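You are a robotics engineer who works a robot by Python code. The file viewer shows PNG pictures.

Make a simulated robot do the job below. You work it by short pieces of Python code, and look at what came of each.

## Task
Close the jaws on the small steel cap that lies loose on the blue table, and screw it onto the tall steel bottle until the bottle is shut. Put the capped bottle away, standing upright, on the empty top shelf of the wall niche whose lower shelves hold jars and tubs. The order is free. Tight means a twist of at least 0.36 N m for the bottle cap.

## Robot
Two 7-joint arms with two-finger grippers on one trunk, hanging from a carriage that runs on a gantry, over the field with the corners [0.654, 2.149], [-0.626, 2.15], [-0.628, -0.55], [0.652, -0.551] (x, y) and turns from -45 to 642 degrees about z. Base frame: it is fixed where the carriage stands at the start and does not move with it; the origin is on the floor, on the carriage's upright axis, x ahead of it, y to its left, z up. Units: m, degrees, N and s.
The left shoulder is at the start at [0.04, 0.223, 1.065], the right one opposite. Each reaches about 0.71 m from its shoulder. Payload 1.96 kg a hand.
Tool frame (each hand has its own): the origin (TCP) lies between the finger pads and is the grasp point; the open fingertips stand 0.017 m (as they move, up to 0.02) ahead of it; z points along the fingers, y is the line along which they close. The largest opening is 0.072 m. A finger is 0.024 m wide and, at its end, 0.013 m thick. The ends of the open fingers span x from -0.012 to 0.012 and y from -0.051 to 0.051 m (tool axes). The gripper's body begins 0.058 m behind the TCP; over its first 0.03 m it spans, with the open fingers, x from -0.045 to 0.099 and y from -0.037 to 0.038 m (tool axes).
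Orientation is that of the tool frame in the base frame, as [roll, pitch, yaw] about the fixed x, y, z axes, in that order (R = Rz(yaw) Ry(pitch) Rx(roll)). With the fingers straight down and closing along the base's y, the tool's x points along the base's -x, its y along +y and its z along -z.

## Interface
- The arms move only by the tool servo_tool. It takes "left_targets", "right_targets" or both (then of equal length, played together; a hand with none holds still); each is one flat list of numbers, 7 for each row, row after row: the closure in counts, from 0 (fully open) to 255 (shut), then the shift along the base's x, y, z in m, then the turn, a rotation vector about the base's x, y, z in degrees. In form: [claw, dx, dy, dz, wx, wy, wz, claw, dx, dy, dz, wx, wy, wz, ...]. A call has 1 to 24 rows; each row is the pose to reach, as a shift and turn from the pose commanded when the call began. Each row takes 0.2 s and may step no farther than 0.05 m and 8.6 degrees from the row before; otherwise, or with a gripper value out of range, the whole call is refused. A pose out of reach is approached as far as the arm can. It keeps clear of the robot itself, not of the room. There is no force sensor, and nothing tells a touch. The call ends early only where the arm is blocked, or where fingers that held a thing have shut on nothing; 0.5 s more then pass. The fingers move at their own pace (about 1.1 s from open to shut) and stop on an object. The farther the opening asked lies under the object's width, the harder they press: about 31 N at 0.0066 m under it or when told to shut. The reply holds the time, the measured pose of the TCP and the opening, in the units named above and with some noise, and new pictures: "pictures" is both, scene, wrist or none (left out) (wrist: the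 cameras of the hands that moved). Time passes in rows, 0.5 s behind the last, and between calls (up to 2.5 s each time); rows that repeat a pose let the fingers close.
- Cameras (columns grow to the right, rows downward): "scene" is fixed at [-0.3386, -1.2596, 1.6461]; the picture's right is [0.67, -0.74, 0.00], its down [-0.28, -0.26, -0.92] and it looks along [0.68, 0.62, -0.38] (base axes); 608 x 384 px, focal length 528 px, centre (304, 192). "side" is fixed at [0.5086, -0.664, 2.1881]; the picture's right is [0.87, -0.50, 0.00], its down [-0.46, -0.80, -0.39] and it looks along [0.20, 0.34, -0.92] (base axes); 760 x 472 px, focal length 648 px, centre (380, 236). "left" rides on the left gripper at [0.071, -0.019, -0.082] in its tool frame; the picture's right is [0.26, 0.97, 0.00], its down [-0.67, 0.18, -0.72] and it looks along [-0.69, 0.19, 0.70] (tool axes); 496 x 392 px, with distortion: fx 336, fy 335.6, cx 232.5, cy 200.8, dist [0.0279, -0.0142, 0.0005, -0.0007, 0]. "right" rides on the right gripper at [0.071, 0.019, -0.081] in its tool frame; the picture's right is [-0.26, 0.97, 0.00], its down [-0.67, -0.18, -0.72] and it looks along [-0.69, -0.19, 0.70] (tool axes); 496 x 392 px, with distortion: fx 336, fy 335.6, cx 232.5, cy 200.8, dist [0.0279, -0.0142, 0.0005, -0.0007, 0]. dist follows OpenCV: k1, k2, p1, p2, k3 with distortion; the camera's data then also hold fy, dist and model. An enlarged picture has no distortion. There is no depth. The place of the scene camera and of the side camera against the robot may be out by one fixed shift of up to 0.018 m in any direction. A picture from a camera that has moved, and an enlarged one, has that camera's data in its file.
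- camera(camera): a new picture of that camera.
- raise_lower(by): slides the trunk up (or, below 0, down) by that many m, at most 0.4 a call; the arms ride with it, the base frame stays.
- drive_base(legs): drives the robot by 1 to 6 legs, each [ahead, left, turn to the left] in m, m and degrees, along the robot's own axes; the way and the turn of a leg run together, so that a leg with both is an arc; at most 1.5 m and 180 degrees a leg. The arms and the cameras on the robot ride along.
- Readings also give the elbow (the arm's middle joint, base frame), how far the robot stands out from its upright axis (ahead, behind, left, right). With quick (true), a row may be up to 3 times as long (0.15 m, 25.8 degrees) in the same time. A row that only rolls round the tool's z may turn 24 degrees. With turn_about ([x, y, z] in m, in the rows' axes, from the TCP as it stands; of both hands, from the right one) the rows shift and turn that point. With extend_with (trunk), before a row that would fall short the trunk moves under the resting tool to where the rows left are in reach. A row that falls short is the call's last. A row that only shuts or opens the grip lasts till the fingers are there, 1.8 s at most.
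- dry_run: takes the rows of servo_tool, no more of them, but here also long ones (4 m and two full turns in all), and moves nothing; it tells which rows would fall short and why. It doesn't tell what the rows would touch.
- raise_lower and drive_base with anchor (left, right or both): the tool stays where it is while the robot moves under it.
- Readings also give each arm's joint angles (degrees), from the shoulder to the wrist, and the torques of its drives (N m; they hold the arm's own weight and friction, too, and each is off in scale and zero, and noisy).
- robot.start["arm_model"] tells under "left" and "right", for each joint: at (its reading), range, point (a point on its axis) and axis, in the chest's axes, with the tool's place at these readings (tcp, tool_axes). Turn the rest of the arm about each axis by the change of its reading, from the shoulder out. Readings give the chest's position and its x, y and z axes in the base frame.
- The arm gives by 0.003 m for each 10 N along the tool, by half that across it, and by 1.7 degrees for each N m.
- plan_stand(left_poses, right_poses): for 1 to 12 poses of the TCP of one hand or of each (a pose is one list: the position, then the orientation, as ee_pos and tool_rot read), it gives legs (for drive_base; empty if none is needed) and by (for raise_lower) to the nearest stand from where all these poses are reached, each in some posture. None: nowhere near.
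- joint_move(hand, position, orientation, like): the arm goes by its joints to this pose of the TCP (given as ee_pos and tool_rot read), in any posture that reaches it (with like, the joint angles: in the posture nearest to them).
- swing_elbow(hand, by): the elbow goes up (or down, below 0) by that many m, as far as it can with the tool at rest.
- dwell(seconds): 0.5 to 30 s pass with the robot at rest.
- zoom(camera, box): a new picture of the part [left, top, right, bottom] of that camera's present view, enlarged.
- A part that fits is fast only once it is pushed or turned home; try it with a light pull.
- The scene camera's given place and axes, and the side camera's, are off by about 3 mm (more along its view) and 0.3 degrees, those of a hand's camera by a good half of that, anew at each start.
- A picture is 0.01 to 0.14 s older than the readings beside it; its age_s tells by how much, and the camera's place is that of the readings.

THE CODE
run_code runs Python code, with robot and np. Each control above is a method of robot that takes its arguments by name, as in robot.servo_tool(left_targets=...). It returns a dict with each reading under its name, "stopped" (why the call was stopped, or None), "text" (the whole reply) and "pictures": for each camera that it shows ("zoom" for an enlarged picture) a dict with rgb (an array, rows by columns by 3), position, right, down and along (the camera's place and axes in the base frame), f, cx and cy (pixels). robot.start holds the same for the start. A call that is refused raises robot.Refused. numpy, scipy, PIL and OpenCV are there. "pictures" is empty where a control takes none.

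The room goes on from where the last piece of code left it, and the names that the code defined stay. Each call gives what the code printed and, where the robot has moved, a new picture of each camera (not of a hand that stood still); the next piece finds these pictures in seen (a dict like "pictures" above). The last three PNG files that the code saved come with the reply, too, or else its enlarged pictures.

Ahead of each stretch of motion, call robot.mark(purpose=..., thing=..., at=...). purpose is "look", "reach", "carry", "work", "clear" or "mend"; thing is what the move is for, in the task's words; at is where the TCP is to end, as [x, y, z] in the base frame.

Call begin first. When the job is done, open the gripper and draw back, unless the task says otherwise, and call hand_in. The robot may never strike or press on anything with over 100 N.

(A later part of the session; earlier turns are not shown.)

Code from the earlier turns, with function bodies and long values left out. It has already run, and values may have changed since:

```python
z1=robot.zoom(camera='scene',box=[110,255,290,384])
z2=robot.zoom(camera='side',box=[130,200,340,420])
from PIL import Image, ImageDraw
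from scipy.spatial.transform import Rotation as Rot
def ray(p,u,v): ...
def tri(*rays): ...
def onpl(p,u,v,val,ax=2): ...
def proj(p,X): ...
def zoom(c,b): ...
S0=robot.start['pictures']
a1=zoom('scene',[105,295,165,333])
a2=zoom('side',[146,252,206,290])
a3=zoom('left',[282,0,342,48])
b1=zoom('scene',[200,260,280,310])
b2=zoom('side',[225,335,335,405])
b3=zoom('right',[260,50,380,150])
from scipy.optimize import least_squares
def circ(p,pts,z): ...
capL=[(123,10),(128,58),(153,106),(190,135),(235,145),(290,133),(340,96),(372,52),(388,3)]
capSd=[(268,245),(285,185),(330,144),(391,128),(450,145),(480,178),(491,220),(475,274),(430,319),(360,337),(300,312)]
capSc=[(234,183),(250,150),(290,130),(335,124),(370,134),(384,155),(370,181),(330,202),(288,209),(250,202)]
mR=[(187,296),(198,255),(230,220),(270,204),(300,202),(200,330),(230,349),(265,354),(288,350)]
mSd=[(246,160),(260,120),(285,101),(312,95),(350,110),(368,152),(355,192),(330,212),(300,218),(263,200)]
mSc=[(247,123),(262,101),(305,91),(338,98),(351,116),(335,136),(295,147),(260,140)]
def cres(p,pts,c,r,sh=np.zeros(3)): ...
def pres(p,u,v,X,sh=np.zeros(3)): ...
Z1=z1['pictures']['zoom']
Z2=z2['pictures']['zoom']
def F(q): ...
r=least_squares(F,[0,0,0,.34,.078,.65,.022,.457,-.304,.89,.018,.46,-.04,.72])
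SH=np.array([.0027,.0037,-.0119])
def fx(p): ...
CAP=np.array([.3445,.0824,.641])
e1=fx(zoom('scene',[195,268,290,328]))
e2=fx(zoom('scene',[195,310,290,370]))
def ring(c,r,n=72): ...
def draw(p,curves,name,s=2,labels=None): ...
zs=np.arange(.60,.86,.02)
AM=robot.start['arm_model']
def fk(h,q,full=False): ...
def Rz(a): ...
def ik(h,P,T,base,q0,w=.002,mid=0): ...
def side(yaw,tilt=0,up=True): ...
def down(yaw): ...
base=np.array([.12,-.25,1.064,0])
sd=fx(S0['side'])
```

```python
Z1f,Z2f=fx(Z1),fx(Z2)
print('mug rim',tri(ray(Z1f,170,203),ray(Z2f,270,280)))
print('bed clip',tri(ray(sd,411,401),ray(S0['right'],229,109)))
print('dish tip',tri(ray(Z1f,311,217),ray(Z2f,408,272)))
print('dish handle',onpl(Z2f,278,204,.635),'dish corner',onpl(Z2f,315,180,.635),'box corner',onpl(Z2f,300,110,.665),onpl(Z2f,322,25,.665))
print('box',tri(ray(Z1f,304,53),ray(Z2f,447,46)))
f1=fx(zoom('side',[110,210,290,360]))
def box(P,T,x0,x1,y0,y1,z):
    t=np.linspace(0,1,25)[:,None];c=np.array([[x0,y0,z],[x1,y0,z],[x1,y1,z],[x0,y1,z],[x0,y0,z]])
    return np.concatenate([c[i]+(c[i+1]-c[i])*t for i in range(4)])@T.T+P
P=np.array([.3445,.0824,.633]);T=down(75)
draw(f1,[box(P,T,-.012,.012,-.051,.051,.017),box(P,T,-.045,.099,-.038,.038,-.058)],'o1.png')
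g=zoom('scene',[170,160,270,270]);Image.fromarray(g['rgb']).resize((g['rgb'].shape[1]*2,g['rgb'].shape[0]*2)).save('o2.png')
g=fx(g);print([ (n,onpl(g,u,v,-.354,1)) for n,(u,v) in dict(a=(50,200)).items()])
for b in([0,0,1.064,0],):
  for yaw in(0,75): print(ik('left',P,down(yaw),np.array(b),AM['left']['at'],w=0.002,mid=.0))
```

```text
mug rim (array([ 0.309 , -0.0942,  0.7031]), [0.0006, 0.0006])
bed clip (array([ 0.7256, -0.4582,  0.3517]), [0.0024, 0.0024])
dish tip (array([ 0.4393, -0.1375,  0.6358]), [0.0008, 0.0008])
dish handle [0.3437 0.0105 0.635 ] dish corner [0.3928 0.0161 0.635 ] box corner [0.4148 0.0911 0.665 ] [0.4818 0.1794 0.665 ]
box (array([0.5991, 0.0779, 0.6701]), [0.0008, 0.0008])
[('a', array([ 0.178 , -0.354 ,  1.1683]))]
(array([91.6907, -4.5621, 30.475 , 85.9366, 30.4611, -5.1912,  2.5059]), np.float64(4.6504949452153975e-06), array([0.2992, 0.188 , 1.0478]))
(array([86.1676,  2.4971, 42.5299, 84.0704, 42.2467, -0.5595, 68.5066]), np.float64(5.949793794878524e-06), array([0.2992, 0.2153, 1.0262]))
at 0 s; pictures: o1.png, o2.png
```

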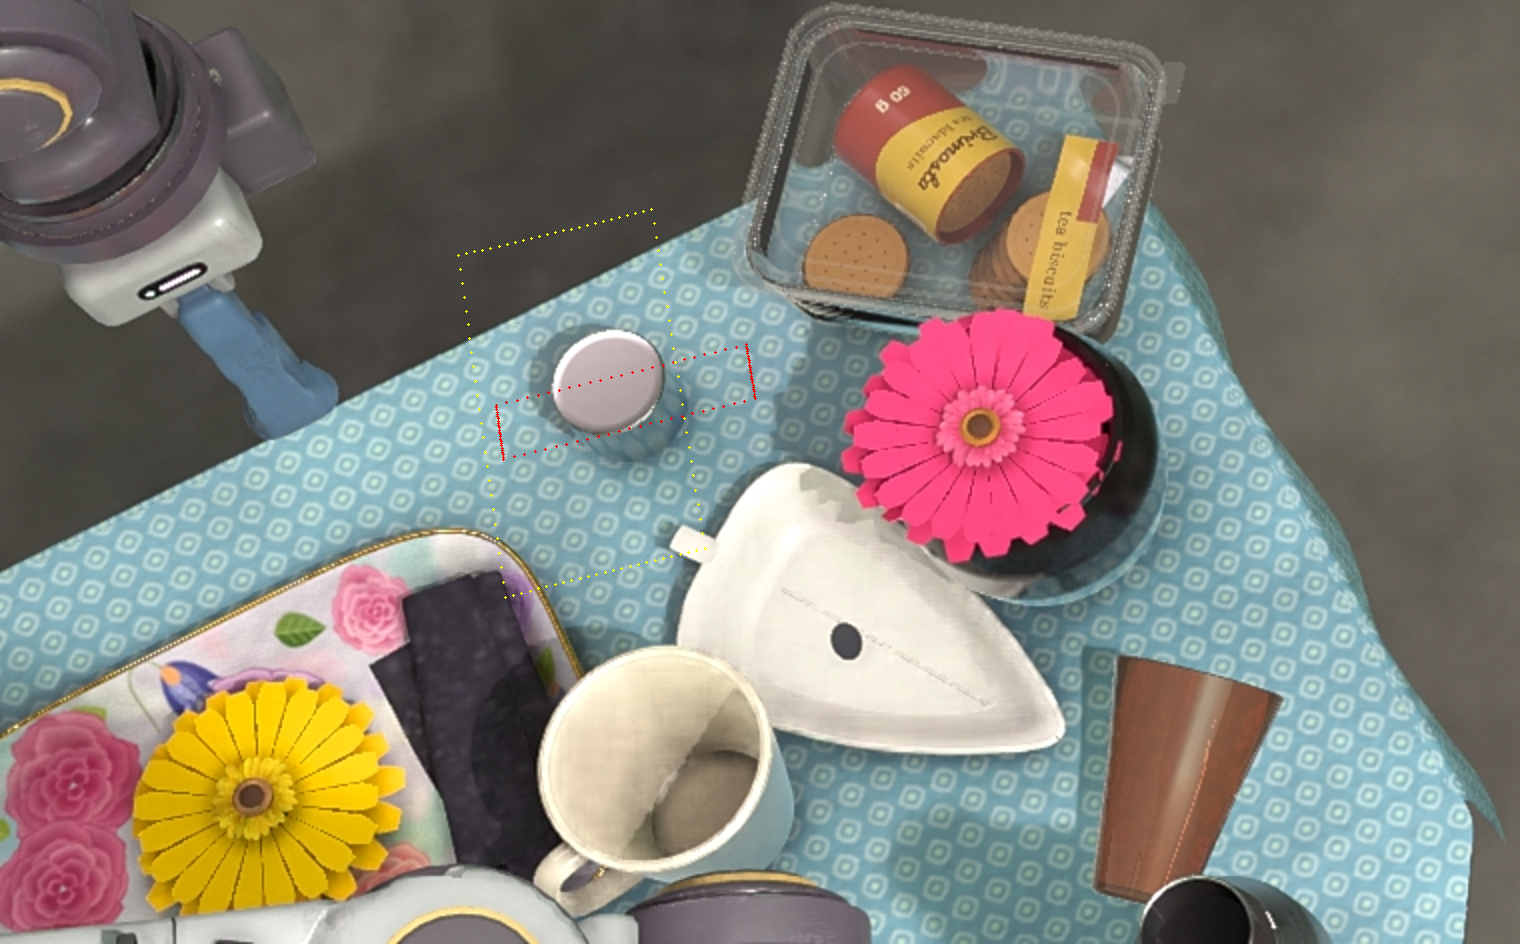

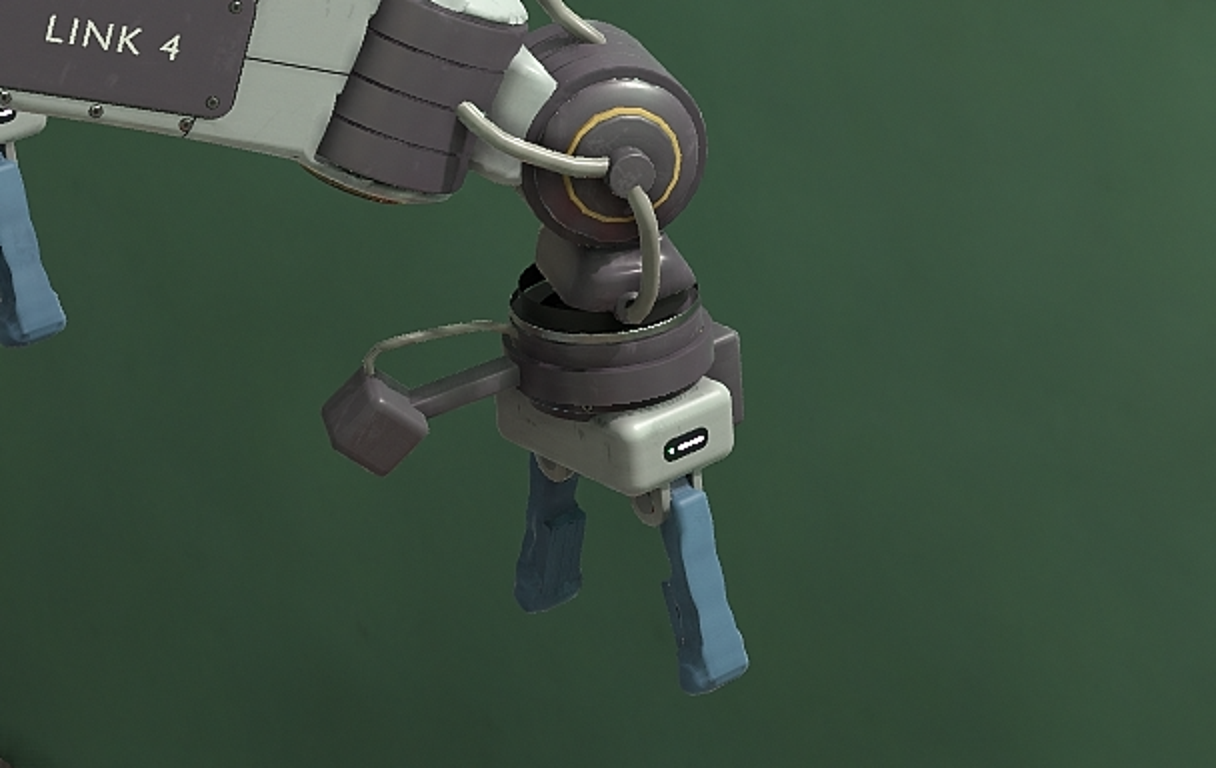

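```python
from scipy.spatial.transform import Slerp
from scipy.interpolate import PchipInterpolator
last=robot.start
def pose(h,r=None):
    r=r or last;return np.array(r[h+'_ee_pos']),Rot.from_euler('xyz',r[h+'_tool_rot'],degrees=True).as_matrix()
CMD={'left':(np.array([.3088,-.0416,1.0868]),down(0)),'right':(np.array([.368,-.3537,1.032]),down(0))}
def rows(h,poses,claw):
    P0,T0=CMD[h];out=[]
    cl=claw if hasattr(claw,'__len__') else [claw]*len(poses)
    for (P,T),c in zip(poses,cl):out+=[float(c),*map(float,P-P0),*map(float,Rot.from_matrix(T@T0.T).as_rotvec(degrees=True))]
    return out
def ease(n):
    v=np.ones(n)
    if n>=4:v[0]=.6;v[-1]=.5
    return np.cumsum(v)/v.sum()
def path(h,P,T,n,ctrl=()):
    P0,T0=CMD[h];C=np.array([P0,*ctrl,P],float)
    def bez(t):
        c=C.copy()
        while len(c)>1:c=c[:-1]*(1-t)+c[1:]*t
        return c[0]
    tt=np.linspace(0,1,200);B=np.array([bez(t) for t in tt]);L=np.r_[0,np.cumsum(np.linalg.norm(np.diff(B,axis=0),axis=1)+1e-12)]
    sl=Slerp([0,1],Rot.from_matrix([T0,T]))
    return [(bez(np.interp(s*L[-1],L,tt)),sl(min(s,1)).as_matrix()) for s in ease(n)]
def show(r,hs=('left','right')):
    print('t',r['t'],'stopped',r['stopped'],'chest',r['chest position'],r['robot x, y, heading'])
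    for h in hs:print(h,r[h+'_ee_pos'],r[h+'_tool_rot'],'open',r[h+'_opening'],'q',r[h+'_joint angles'],'tau',r[h+'_joint torques'],'elb',r[h+'_elbow'])
def go(pictures='none',**kw):
    global last
    r=robot.servo_tool(pictures=pictures,**{h+'_targets':rows(h,*v) for h,v in kw.items()});last=r
    for h,v in kw.items():CMD[h]=v[0][-1] if not r['stopped'] else pose(h)
    show(r,kw.keys())
    if r['stopped'] or 'short' in r['text']:print(r['text'])
    return r
tg=np.array([.3445,.0824,.70])
pl=path('left',tg,down(75),11,ctrl=[[.3445,.0824,.88]])
d=robot.dry_run(left_targets=rows('left',pl,0))['text'];print(d)
if d.startswith('every'):
    robot.mark(purpose='reach',thing='small steel cap',at=[.3445,.0824,.632])
    r=go(left=(pl,0),pictures='wrist');print(r['text'])
    draw(r['pictures']['left'],[ring(CAP,.0226),ring(CAP-[0,0,.0325],.0226)],'o1.png')
```

```text
every row is in reach
t 2.8 stopped None chest [0.0003, 0.0007, 1.0641] [0.0024, -0.0028, 0.1]
left [0.3437, 0.0826, 0.7002] [-180.0, -0.3, -105.3] open 0.0721 q [97.5, 6.6, 47.1, 96.7, 47.4, -3.0, 73.1] tau [16.94, 0.2, 4.03, -1.63, -0.13, 0.06, 0.01] elb [0.3011, 0.2319, 1.0782]
t: 2.8
left_ee_pos: [0.3437, 0.0826, 0.7002]
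left_tool_rot: [-180.0, -0.3, -105.3]
left_opening: 0.0721
left_joint angles: [97.5, 6.6, 47.1, 96.7, 47.4, -3.0, 73.1]
left_joint torques: [16.94, 0.2, 4.03, -1.63, -0.13, 0.06, 0.01]
left_elbow: [0.3011, 0.2319, 1.0782]
right_ee_pos: [0.3679, -0.3539, 1.032]
right_tool_rot: [-180.0, 0.0, 180.0]
right_opening: 0.072
right_joint angles: [165.5, 6.4, -20.0, 101.6, 2.1, -62.6, -22.8]
right_joint torques: [8.85, -2.4, 0.38, -5.6, 0.01, -0.06, -0.11]
right_elbow: [0.1295, -0.2612, 1.306]
left joints allow a turn about the tool's z of: [270.0, -110.0]
trunk travel left (down, up): [-0.388, 0.452]
robot x, y, heading: [0.0024, -0.0028, 0.1]
stands out: [0.413, 0.094, 0.295, 0.405]
chest position: [0.0003, 0.0007, 1.0641]
chest axes: [[1.0, 0.0, 0.0], [0.0, 1.0, 0.0], [0.0, 0.0, 1.0]]
at 3 s; pictures: scene, left, side, o1.png
```

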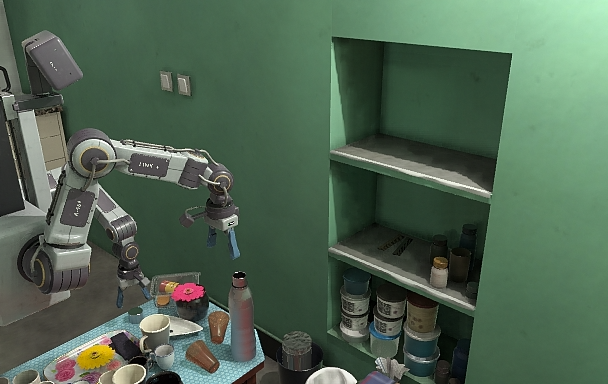

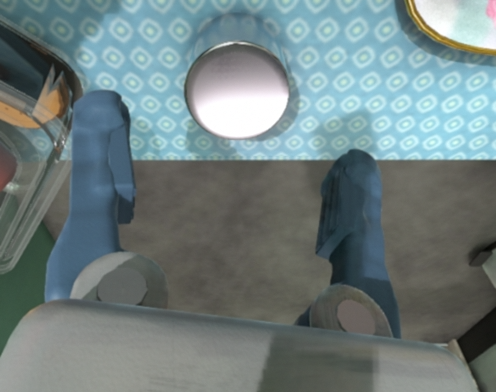

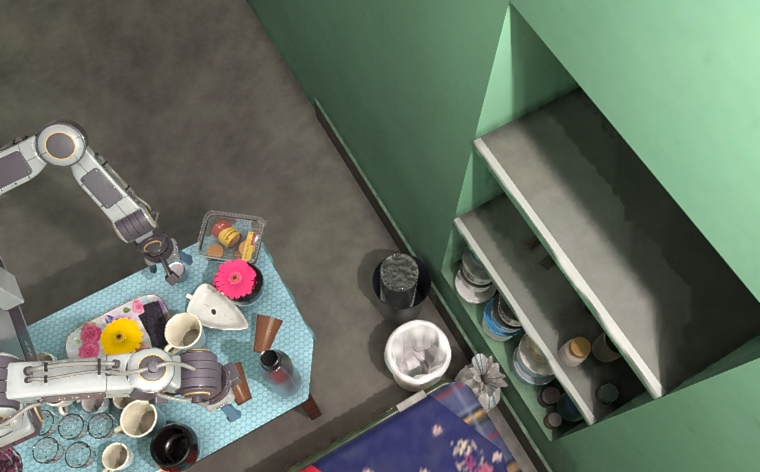

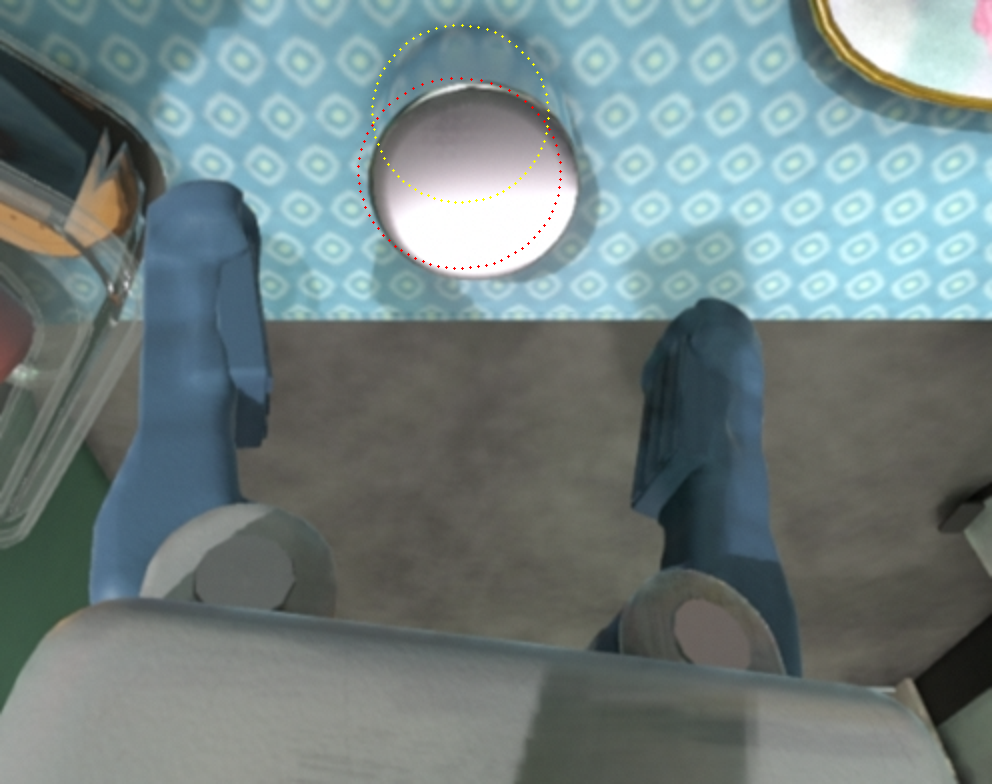

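```python
h1=zoom('left',[150,10,330,152]);h2=zoom('left',[50,70,250,228]);h3=zoom('left',[250,120,450,278])
```

```text
at 3 s; pictures: 026_zoom.png, 027_zoom.png, 028_zoom.png
```

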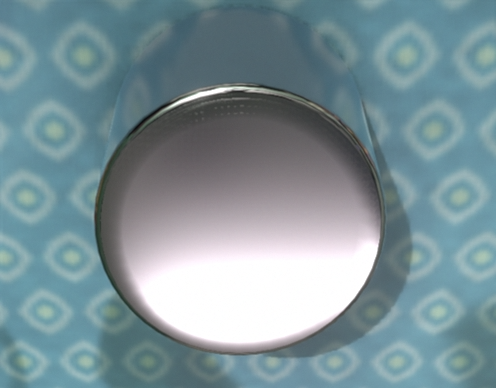

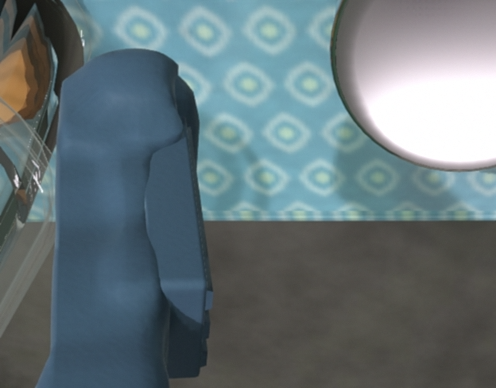

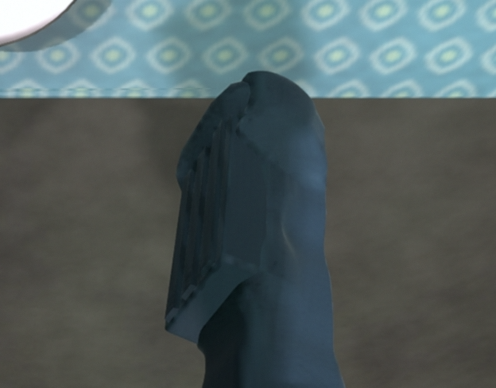

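```python
def fitc(p,pts,r,c0):
    s=least_squares(lambda c:cres(p,pts,c,r),c0);return s.x.round(4),np.abs(s.fun).max()
cp=[(94,220),(104,168),(140,120),(190,92),(240,83),(295,94),(345,125),(375,170),(385,220),(370,275),(330,325),(280,350),(235,355),(180,342),(135,312),(104,268)]
print(fitc(h1,cp,.0226,CAP),circ(h1,cp,.641))
P,T=pose('left')
cur=[box(P,T,-.012,.012,-.051,-.036,.017),box(P,T,-.012,.012,.036,.051,.017),box(P,T,-.012,.012,-.036,.036,0)]
draw(seen['left'],cur,'o1.png')
k1=fx(zoom('scene',[85,255,185,330]));k2=fx(zoom('side',[115,220,215,295]))
cur2=cur+[ring(CAP,.0226),ring(P+[0,0,.1],.04)]
draw(k1,cur2,'o2.png');draw(k2,cur2,'o3.png')
```

```text
(array([0.3415, 0.0801, 0.6491]), np.float64(0.00043900352991895825)) (array([0.3414, 0.0844, 0.024 ]), np.float64(0.0003))
at 3 s; pictures: o1.png, o2.png, o3.png
```

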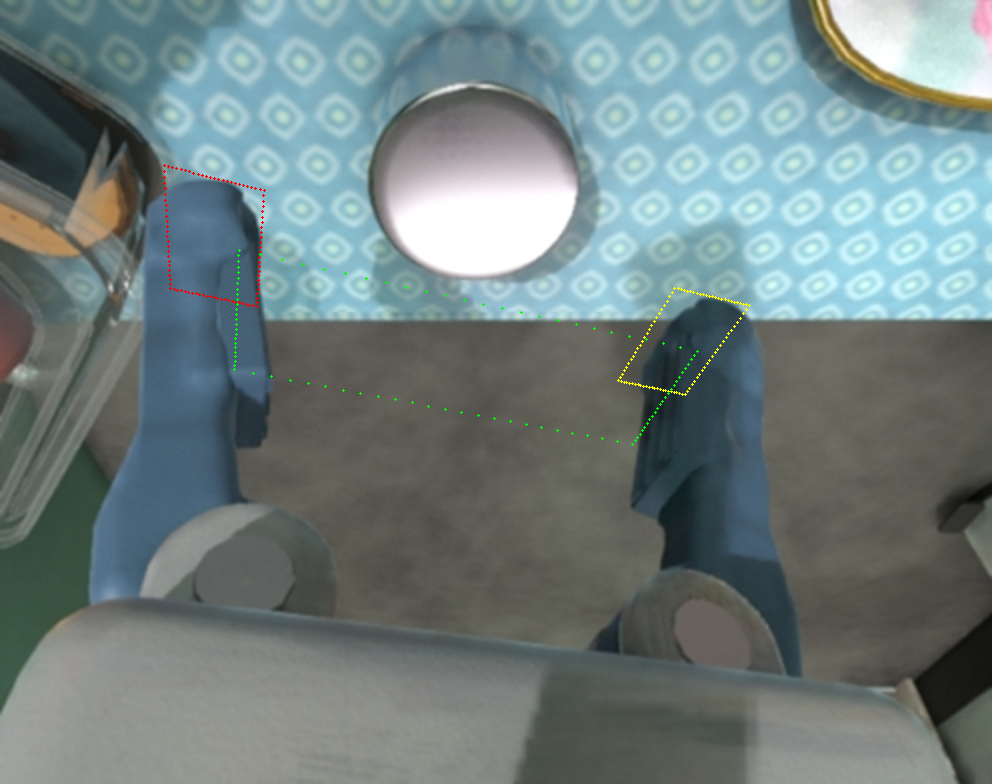

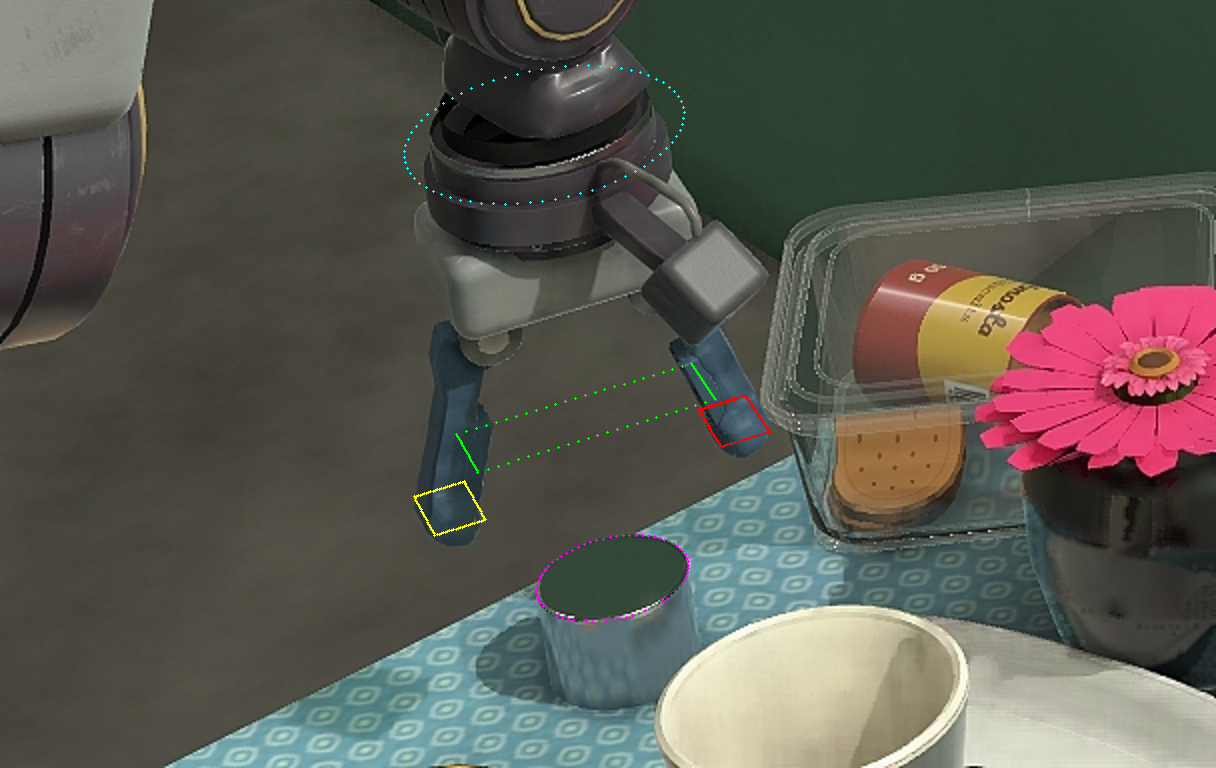

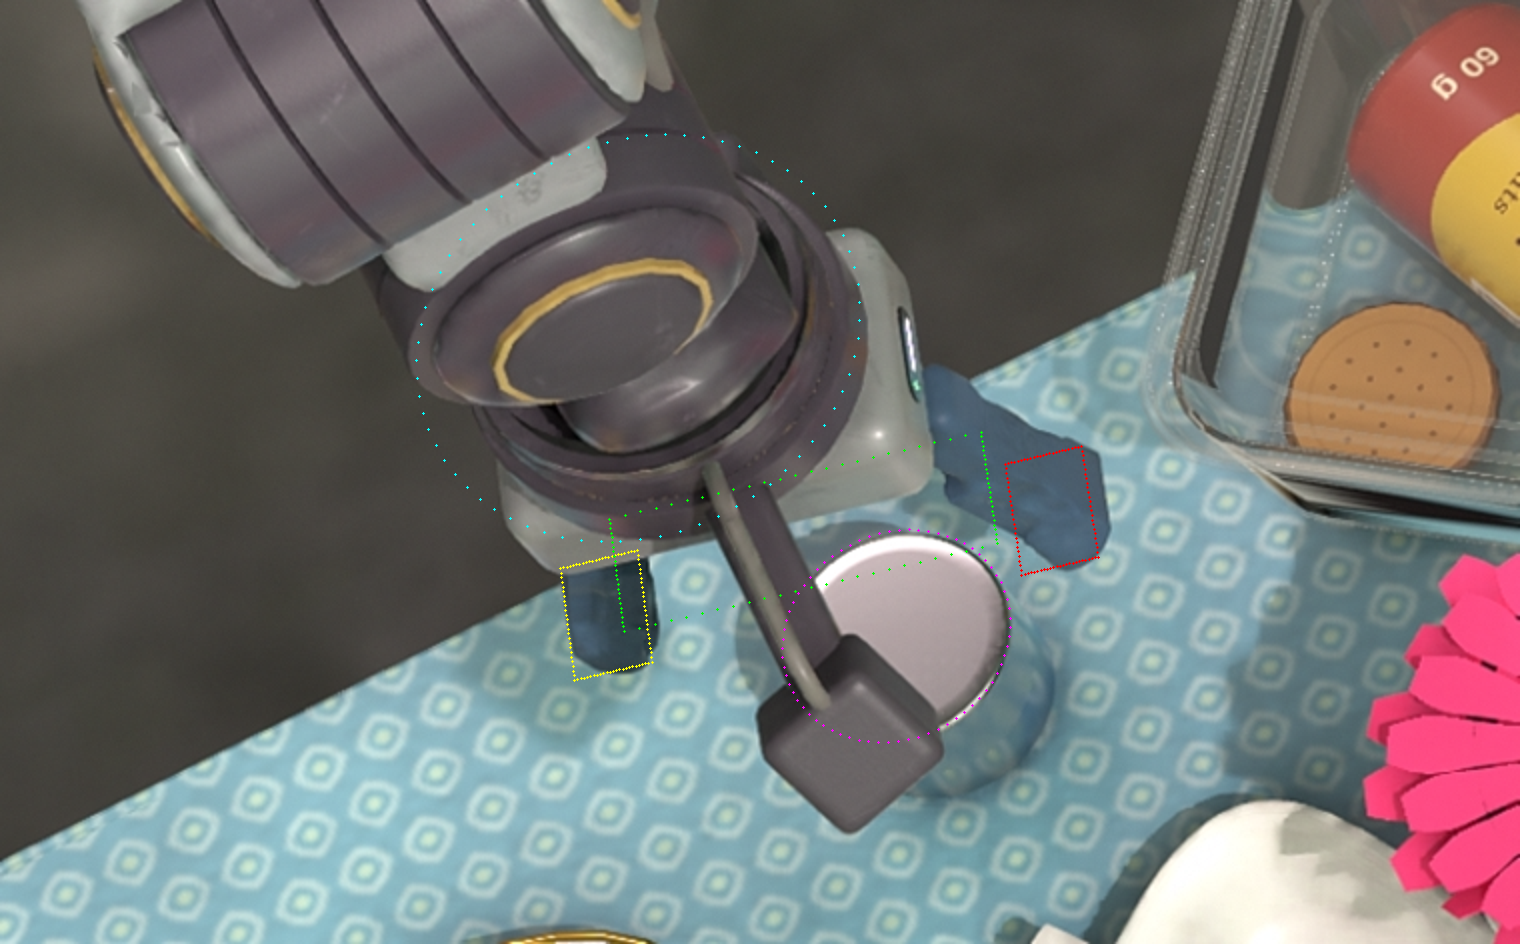

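```python
def totool(p,P,T):
    q=dict(p);q['position']=T.T@(p['position']-P)
    for k in('right','down','along'):q[k]=T.T@p[k]
    return q
t2,t3=totool(h2,P,T),totool(h3,P,T)
def sym(a,b):
    o,d=ray(t2,*a);m=np.array([1,-1,1]);return tri((o*m,d*m),ray(t3,*b))
print('rear near',sym((212,291),(220,260)))
print('rear far',sym((207,364),(166,322)))
print('front near',sym((190,128),(222,124)))
print('tip',sym((178,75),(247,84)))
tl=totool(seen['left'],P,T);o,d=ray(tl,122,287);m=np.array([1,-1,1]);print('pivot',tri((o*m,d*m),ray(tl,356,317)))
```

```text
rear near (array([ 0.0114,  0.027 , -0.0228]), [0.0001, 0.0001])
rear far (array([-0.0018,  0.027 , -0.0216]), [0.0003, 0.0003])
front near (array([0.0095, 0.0351, 0.0052]), [0.0002, 0.0002])
tip (array([0.0139, 0.0376, 0.0094]), [0.0001, 0.0001])
pivot (array([ 0.0123,  0.0243, -0.0494]), [0.0001, 0.0001])
at 3 s; pictures: none, as the robot has not moved
```

```python
SH=np.array([.001,.0025,-.0065])
CAP=np.array([.342,.081,.6478])
tg=np.array([.3425,.0809,.640])
robot.mark(purpose='reach',thing='small steel cap',at=tg.tolist())
pl=path('left',tg,down(75),4)
r=go(left=(pl+[pl[-1]],[0,10,20,30,255]),pictures='wrist')
P,T=pose('left')
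h1=zoom('left',[110,110,370,315])
draw(h1,[ring(CAP,.0226),ring([P[0],P[1],CAP[2]],.0226)],'o1.png')
draw(fx(zoom('scene',[95,275,175,335])),[ring(CAP,.0226)],'o2.png')
```

```text
t 5.1 stopped None chest [0.0003, 0.0007, 1.0641] [0.0024, -0.0028, 0.1]
left [0.342, 0.0805, 0.6396] [179.9, 0.1, -105.2] open 0.0448 q [87.6, 2.5, 42.7, 85.9, 42.6, -0.7, 69.4] tau [17.33, -0.81, 3.79, -1.29, 0.01, -0.04, 0.0] elb [0.2964, 0.2133, 1.0316]
at 5 s; pictures: scene, left, side, o1.png, o2.png
```

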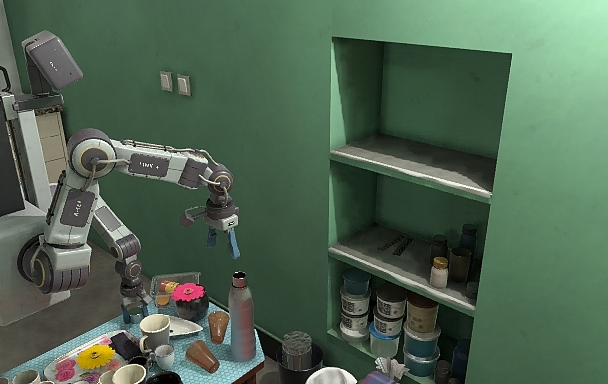

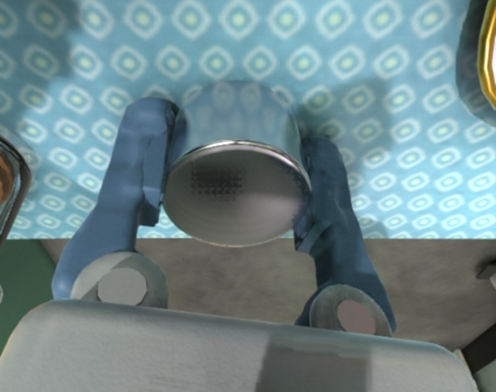

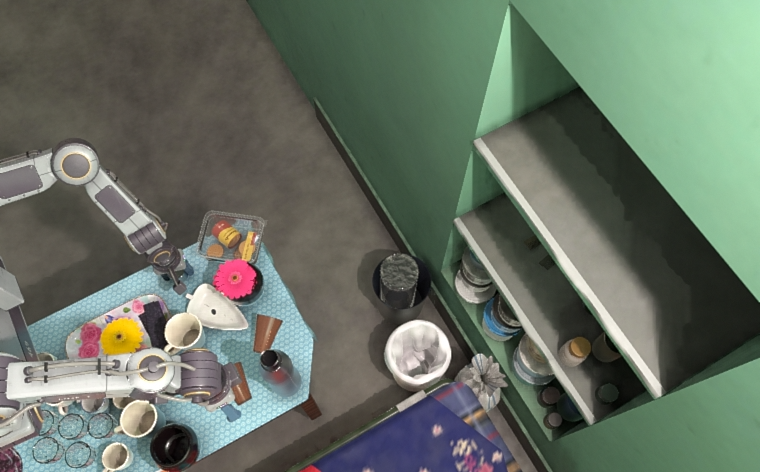

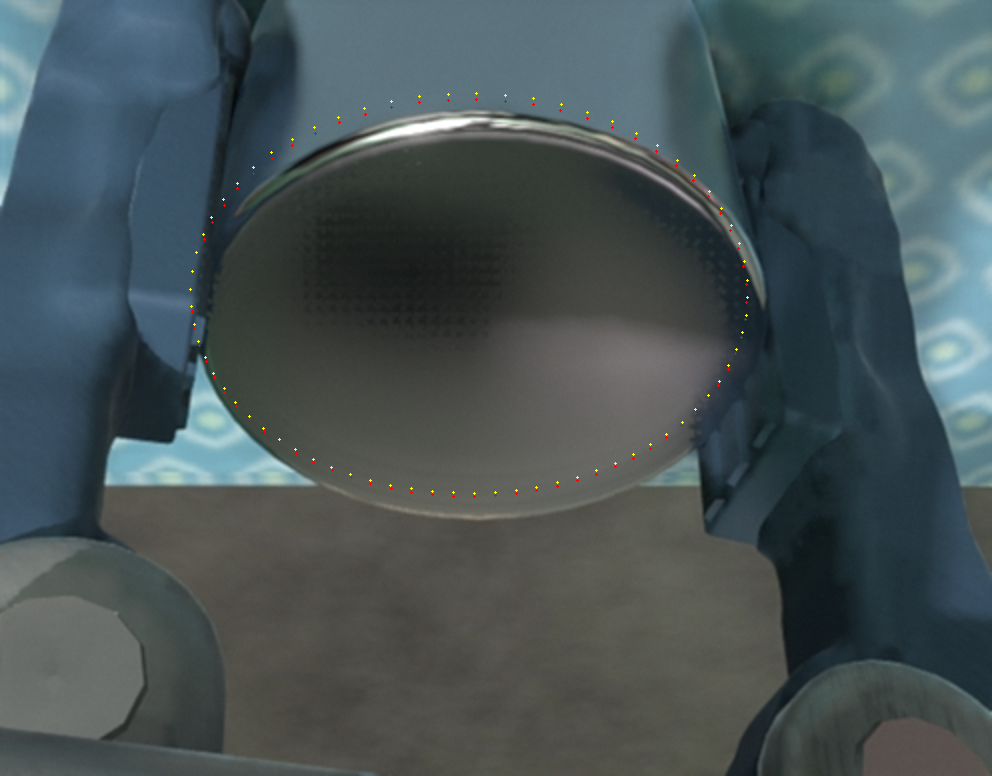

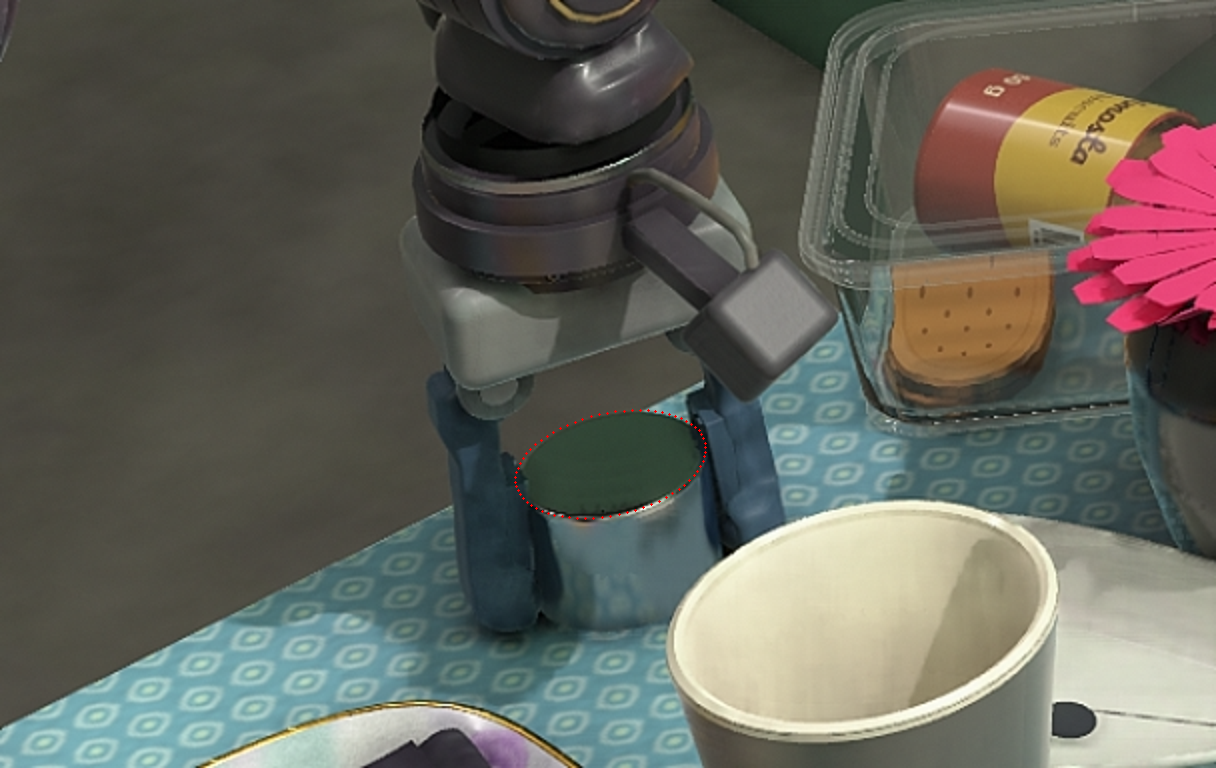

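```python
cp2=np.array([(203,345),(215,262),(255,195),(330,145),(410,118),(490,111),(580,124),(660,158),(725,215),(762,290),(755,375),(700,447),(600,502),(480,519),(370,503),(290,468),(230,410)])/2
cc,e=fitc(h1,cp2,.0226,CAP);print(cc,e);capT=T.T@(cc-P);print('cap in tool',capT)
hcap=h1
tg=np.array([.3425,.05,.955])
pl=path('left',tg,down(155),12,ctrl=[[.3425,.0809,.85]])
d=robot.dry_run(left_targets=rows('left',pl,255))['text'];print(d)
def drive(legs):
    global last
    old={h:pose(h) for h in CMD}
    r=robot.drive_base(legs=legs);last=r
    for h in CMD:CMD[h]=pose(h)
    show(r);return r
if d.startswith('every'):
    robot.mark(purpose='carry',thing='small steel cap',at=[.4625,-.25,.955])
    r=go(left=(pl,255))
    if not r['stopped'] and r['left_opening']>.04:
        r=drive([[.12,-.30,0]]);print(r['text'])
```

```text
[0.341  0.0799 0.6511] 0.0010646890555014597
cap in tool [ 0.0008  0.0008 -0.0115]
every row is in reach
t 8.1 stopped None chest [-0.0003, 0.0005, 1.0648] [0.0024, -0.0028, 0.1]
left [0.3425, 0.0492, 0.9551] [-179.9, 0.0, -25.1] open 0.0448 q [130.5, 10.5, 70.3, 103.5, 69.1, -35.8, 157.6] tau [15.91, 2.09, 4.31, -4.39, -0.11, -0.08, 0.03] elb [0.243, 0.2438, 1.2296]
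t 10.5 stopped None chest [0.1203, -0.2976, 1.0656] [0.1219, -0.2967, 0.1]
left [0.4625, -0.2482, 0.9553] [-179.9, -0.1, -24.9] open 0.0448 q [130.5, 10.6, 70.3, 103.6, 69.1, -35.8, 157.6] tau [15.47, 2.1, 4.28, -5.16, 0.04, -0.07, -0.03] elb [0.3651, -0.0552, 1.226]
right [0.4898, -0.6504, 1.0321] [179.9, 0.0, -179.8] open 0.072 q [165.4, 6.5, -20.0, 101.8, 2.1, -62.3, -22.8] tau [8.85, -3.1, 0.3, -5.46, 0.05, -0.09, -0.16] elb [0.2536, -0.5581, 1.3081]
t: 10.5
left_ee_pos: [0.4625, -0.2482, 0.9553]
left_tool_rot: [-179.9, -0.1, -24.9]
left_opening: 0.0448
left_joint angles: [130.5, 10.6, 70.3, 103.6, 69.1, -35.8, 157.6]
left_joint torques: [15.47, 2.1, 4.28, -5.16, 0.04, -0.07, -0.03]
left_elbow: [0.3651, -0.0552, 1.226]
right_ee_pos: [0.4898, -0.6504, 1.0321]
right_tool_rot: [179.9, 0.0, -179.8]
right_opening: 0.072
right_joint angles: [165.4, 6.5, -20.0, 101.8, 2.1, -62.3, -22.8]
right_joint torques: [8.85, -3.1, 0.3, -5.46, 0.05, -0.09, -0.16]
right_elbow: [0.2536, -0.5581, 1.3081]
trunk travel left (down, up): [-0.388, 0.452]
robot x, y, heading: [0.1219, -0.2967, 0.1]
stands out: [0.44, 0.094, 0.302, 0.405]
chest position: [0.1203, -0.2976, 1.0656]
chest axes: [[1.0, 0.003, 0.0001], [-0.003, 1.0, -0.0002], [-0.0001, 0.0002, 1.0]]
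at 10 s; pictures: scene, right, left, side
```

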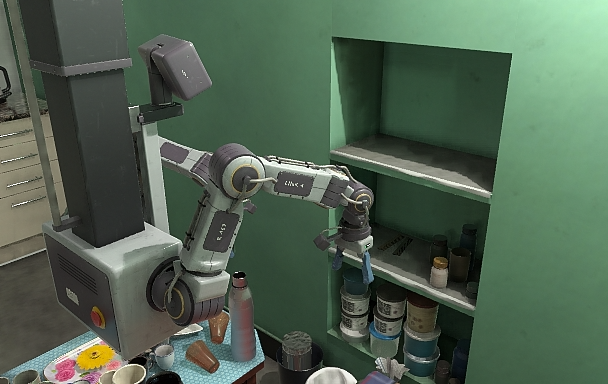

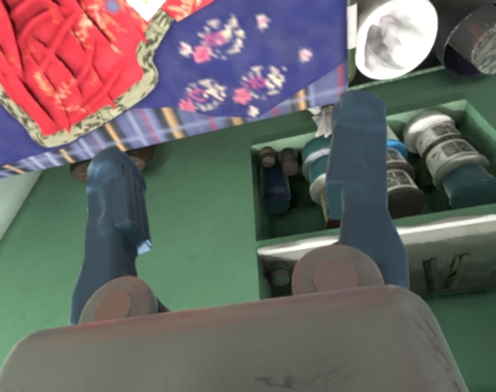

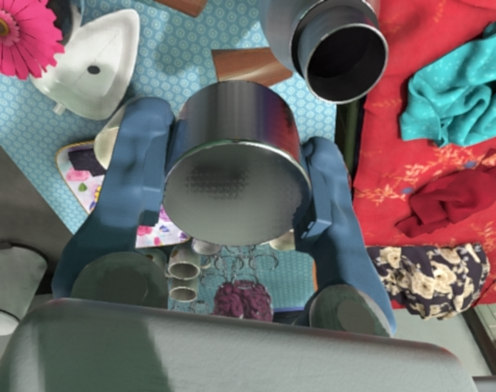

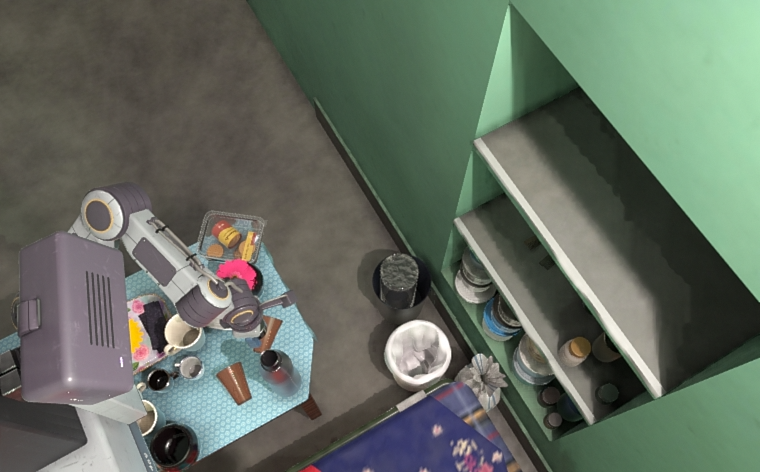

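```python
m1=zoom('left',[260,0,420,126])
base=np.array([.1203,-.2976,1.065,.15])
YW=60;u=Rz(YW)@np.array([1.,0,0])
B=np.array([.458,-.3015,.727])
pre=B-u*.085
pr=path('right',pre,side(YW),18,ctrl=[[.44,-.62,.85],pre-u*.12])
print(robot.dry_run(right_targets=rows('right',pr,0))['text'])
q=np.array(last['right_joint angles'])
for Pp,Tt in pr:
    q,e,el=ik('right',Pp,Tt,base,q,w=.01,mid=.005);print(Pp.round(3),Tt[:,2].round(2),q.round(0),round(e,4),el.round(2))
print(np.degrees(Rot.from_matrix(side(YW)@CMD['right'][1].T).magnitude()))
```

```text
every row is in reach
[ 0.486 -0.648  1.017] [-0.03  0.06 -1.  ] [164.   9. -19. 102.   2. -62. -20.] 0.0 [ 0.26 -0.57  1.3 ]
[ 0.478 -0.642  0.992] [-0.07  0.15 -0.99] [162.  14. -18. 103.   1. -62. -14.] 0.0 [ 0.26 -0.59  1.3 ]
[ 0.47  -0.634  0.967] [-0.11  0.25 -0.96] [160.  20. -18. 105.   1. -62.  -9.] 0.0 [ 0.27 -0.61  1.28]
[ 0.462 -0.626  0.943] [-0.13  0.35 -0.93] [158.  25. -17. 106.  -0. -61.  -4.] 0.0 [ 0.27 -0.64  1.27]
[ 0.453 -0.615  0.92 ] [-0.14  0.45 -0.88] [156.  30. -16. 107.  -2. -59.   1.] 0.0 [ 0.28 -0.66  1.26]
[ 0.445 -0.604  0.898] [-0.14  0.54 -0.83] [153.  36. -16. 109.  -3. -57.   6.] 0.0 [ 0.28 -0.68  1.24]
[ 0.436 -0.591  0.876] [-0.13  0.63 -0.77] [150.  42. -15. 110.  -5. -55.  10.] 0.0 [ 0.28 -0.7   1.22]
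[ 0.428 -0.577  0.855] [-0.11  0.71 -0.7 ] [146.  47. -13. 111.  -7. -52.  14.] 0.0 [ 0.28 -0.72  1.19]
[ 0.42  -0.561  0.834] [-0.08  0.78 -0.63] [141.  53. -11. 112. -10. -49.  17.] 0.0 [ 0.28 -0.73  1.17]
[ 0.413 -0.544  0.815] [-0.03  0.84 -0.55] [134.  58.  -7. 112. -12. -46.  20.] 0.0 [ 0.28 -0.74  1.14]
[ 0.406 -0.526  0.797] [ 0.02  0.88 -0.47] [124.  63.  -1. 112. -16. -43.  23.] 0.0 [ 0.28 -0.75  1.11]
[ 0.401 -0.506  0.78 ] [ 0.08  0.92 -0.39] [110.  65.   7. 111. -22. -40.  27.] 0.0 [ 0.28 -0.75  1.08]
[ 0.397 -0.484  0.764] [ 0.15  0.94 -0.31] [ 95.  64.  16. 110. -31. -36.  32.] 0.0 [ 0.29 -0.75  1.05]
[ 0.395 -0.461  0.751] [ 0.22  0.95 -0.23] [ 80.  61.  24. 108. -40. -32.  37.] 0.0 [ 0.29 -0.74  1.02]
[ 0.396 -0.437  0.74 ] [ 0.3   0.94 -0.16] [ 68.  56.  32. 105. -48. -27.  41.] 0.0 [ 0.3  -0.73  0.98]
[ 0.4   -0.412  0.732] [ 0.38  0.92 -0.09] [ 57.  52.  39. 102. -54. -23.  45.] 0.0 [ 0.3  -0.71  0.95]
[ 0.409 -0.387  0.728] [ 0.46  0.89 -0.03] [ 49.  47.  47.  99. -58. -19.  49.] 0.0 [ 0.3  -0.7   0.92]
[ 0.416 -0.375  0.727] [0.5  0.87 0.  ] [ 45.  45.  51.  97. -59. -17.  51.] 0.0 [ 0.29 -0.69  0.91]
138.65585267491113
at 10 s; pictures: scene, side, 039_zoom.png
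```

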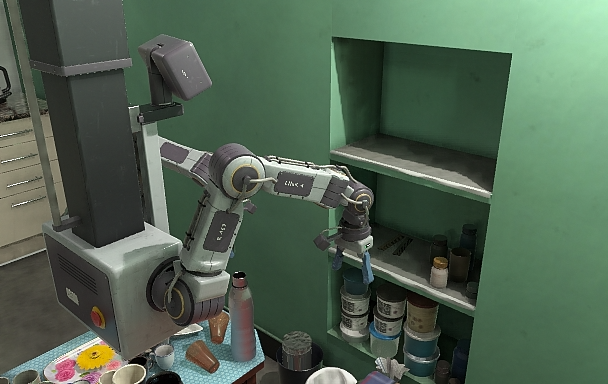

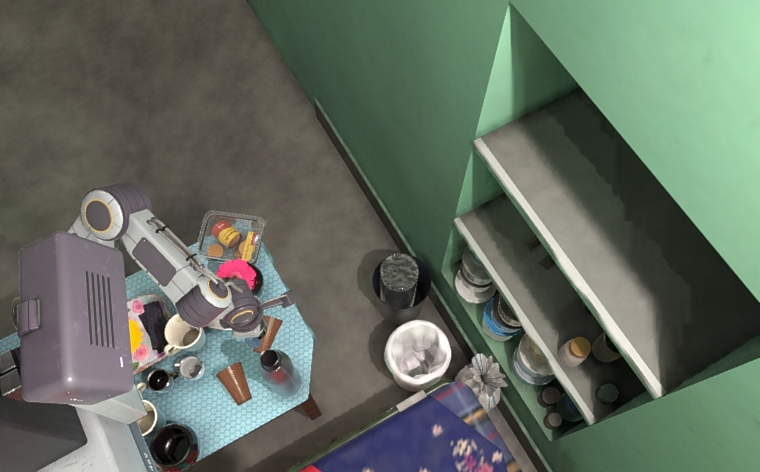

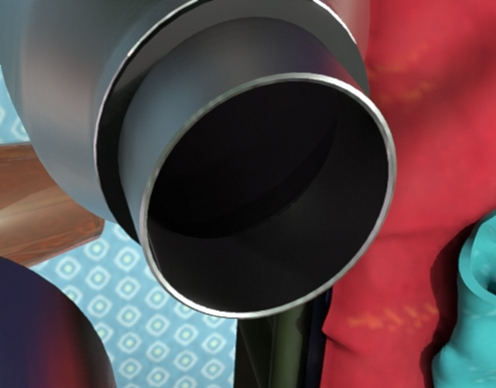

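```python
mL=[(138,222),(148,178),(180,130),(230,91),(270,76),(300,72),(345,82),(380,110),(397,160),(388,210),(360,260),(315,298),(270,315),(230,318),(185,304),(152,272)]
print(fitc(m1,mL,.0186,[.458,-.30,.885]),circ(m1,mL,.885))
robot.mark(purpose='reach',thing='tall steel bottle',at=(B-u*.004).tolist())
r=go(right=(pr,0),pictures='wrist')
prof={.62:.033,.64:.036,.66:.036,.69:.034,.727:.0318,.76:.034,.79:.0355}
draw(r['pictures']['right'],[ring([B[0],B[1],z],rr) for z,rr in prof.items()],'o1.png')
```

```text
(array([ 0.4582, -0.3   ,  0.884 ]), np.float64(0.0003907351462908101)) (array([ 0.4587, -0.2997,  0.0185]), np.float64(0.0003))
t 14.9 stopped None chest [0.1203, -0.2977, 1.0655] [0.122, -0.2971, 0.1]
right [0.4157, -0.3753, 0.728] [-76.0, -89.9, -43.9] open 0.072 q [46.6, 44.1, 49.3, 97.5, -60.1, -16.3, 51.6] tau [6.05, 1.82, 3.72, 3.35, -1.59, -0.56, -0.14] elb [0.2961, -0.6859, 0.9128]
at 15 s; pictures: scene, right, side, o1.png
```

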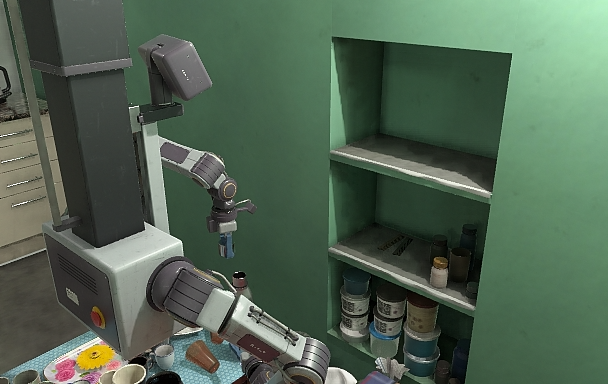

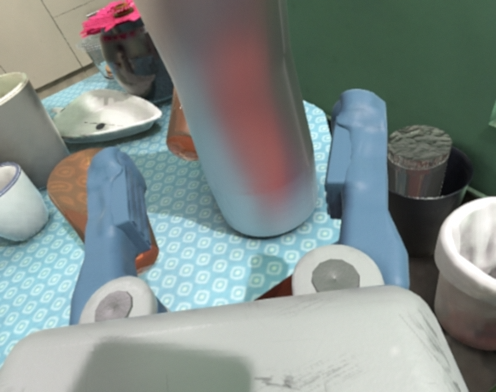

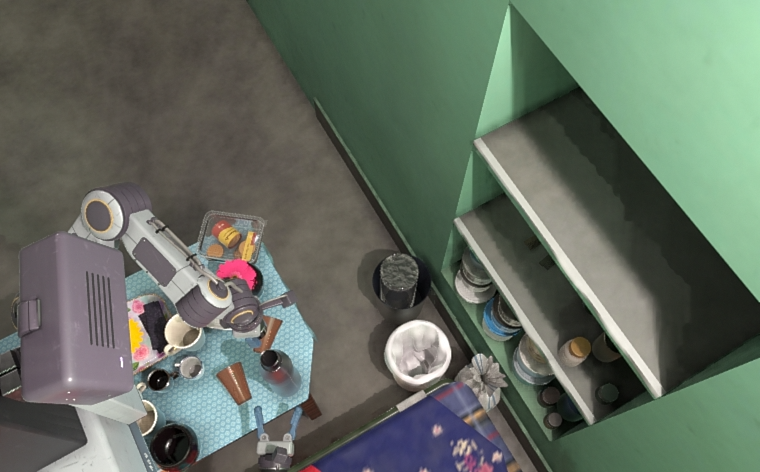

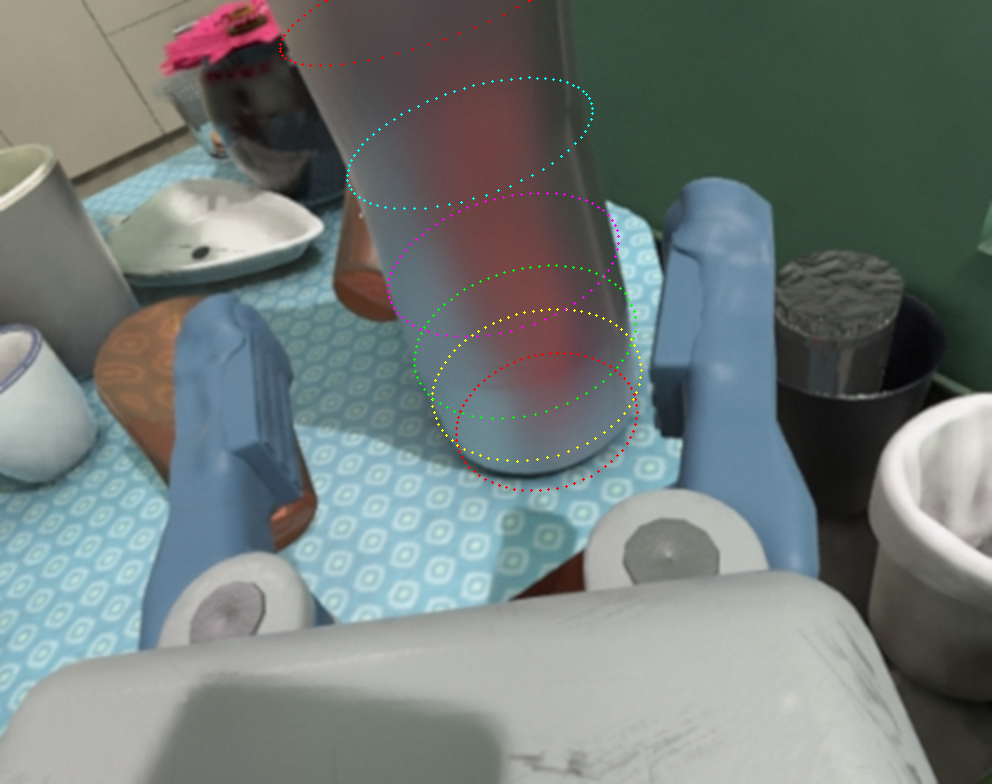

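```python
n1=zoom('right',[90,0,400,245]);P,T=pose('right')
B=np.array([.4585,-.3005,.727])
draw(n1,[ring([B[0],B[1],z],.0318) for z in(.70,.715,.73,.745,.76)],'o1.png',labels=['.70','.715','.73','.745','.76'])
k2=fx(zoom('side',[200,335,360,460]))
cur=[box(P,T,-.012,.012,-.051,-.036,.017),box(P,T,-.012,.012,.036,.051,.017),ring([B[0],B[1],.8845],.0186),ring(B,.0318)]
draw(k2,cur,'o2.png')
```

```text
at 15 s; pictures: o1.png, o2.png
```

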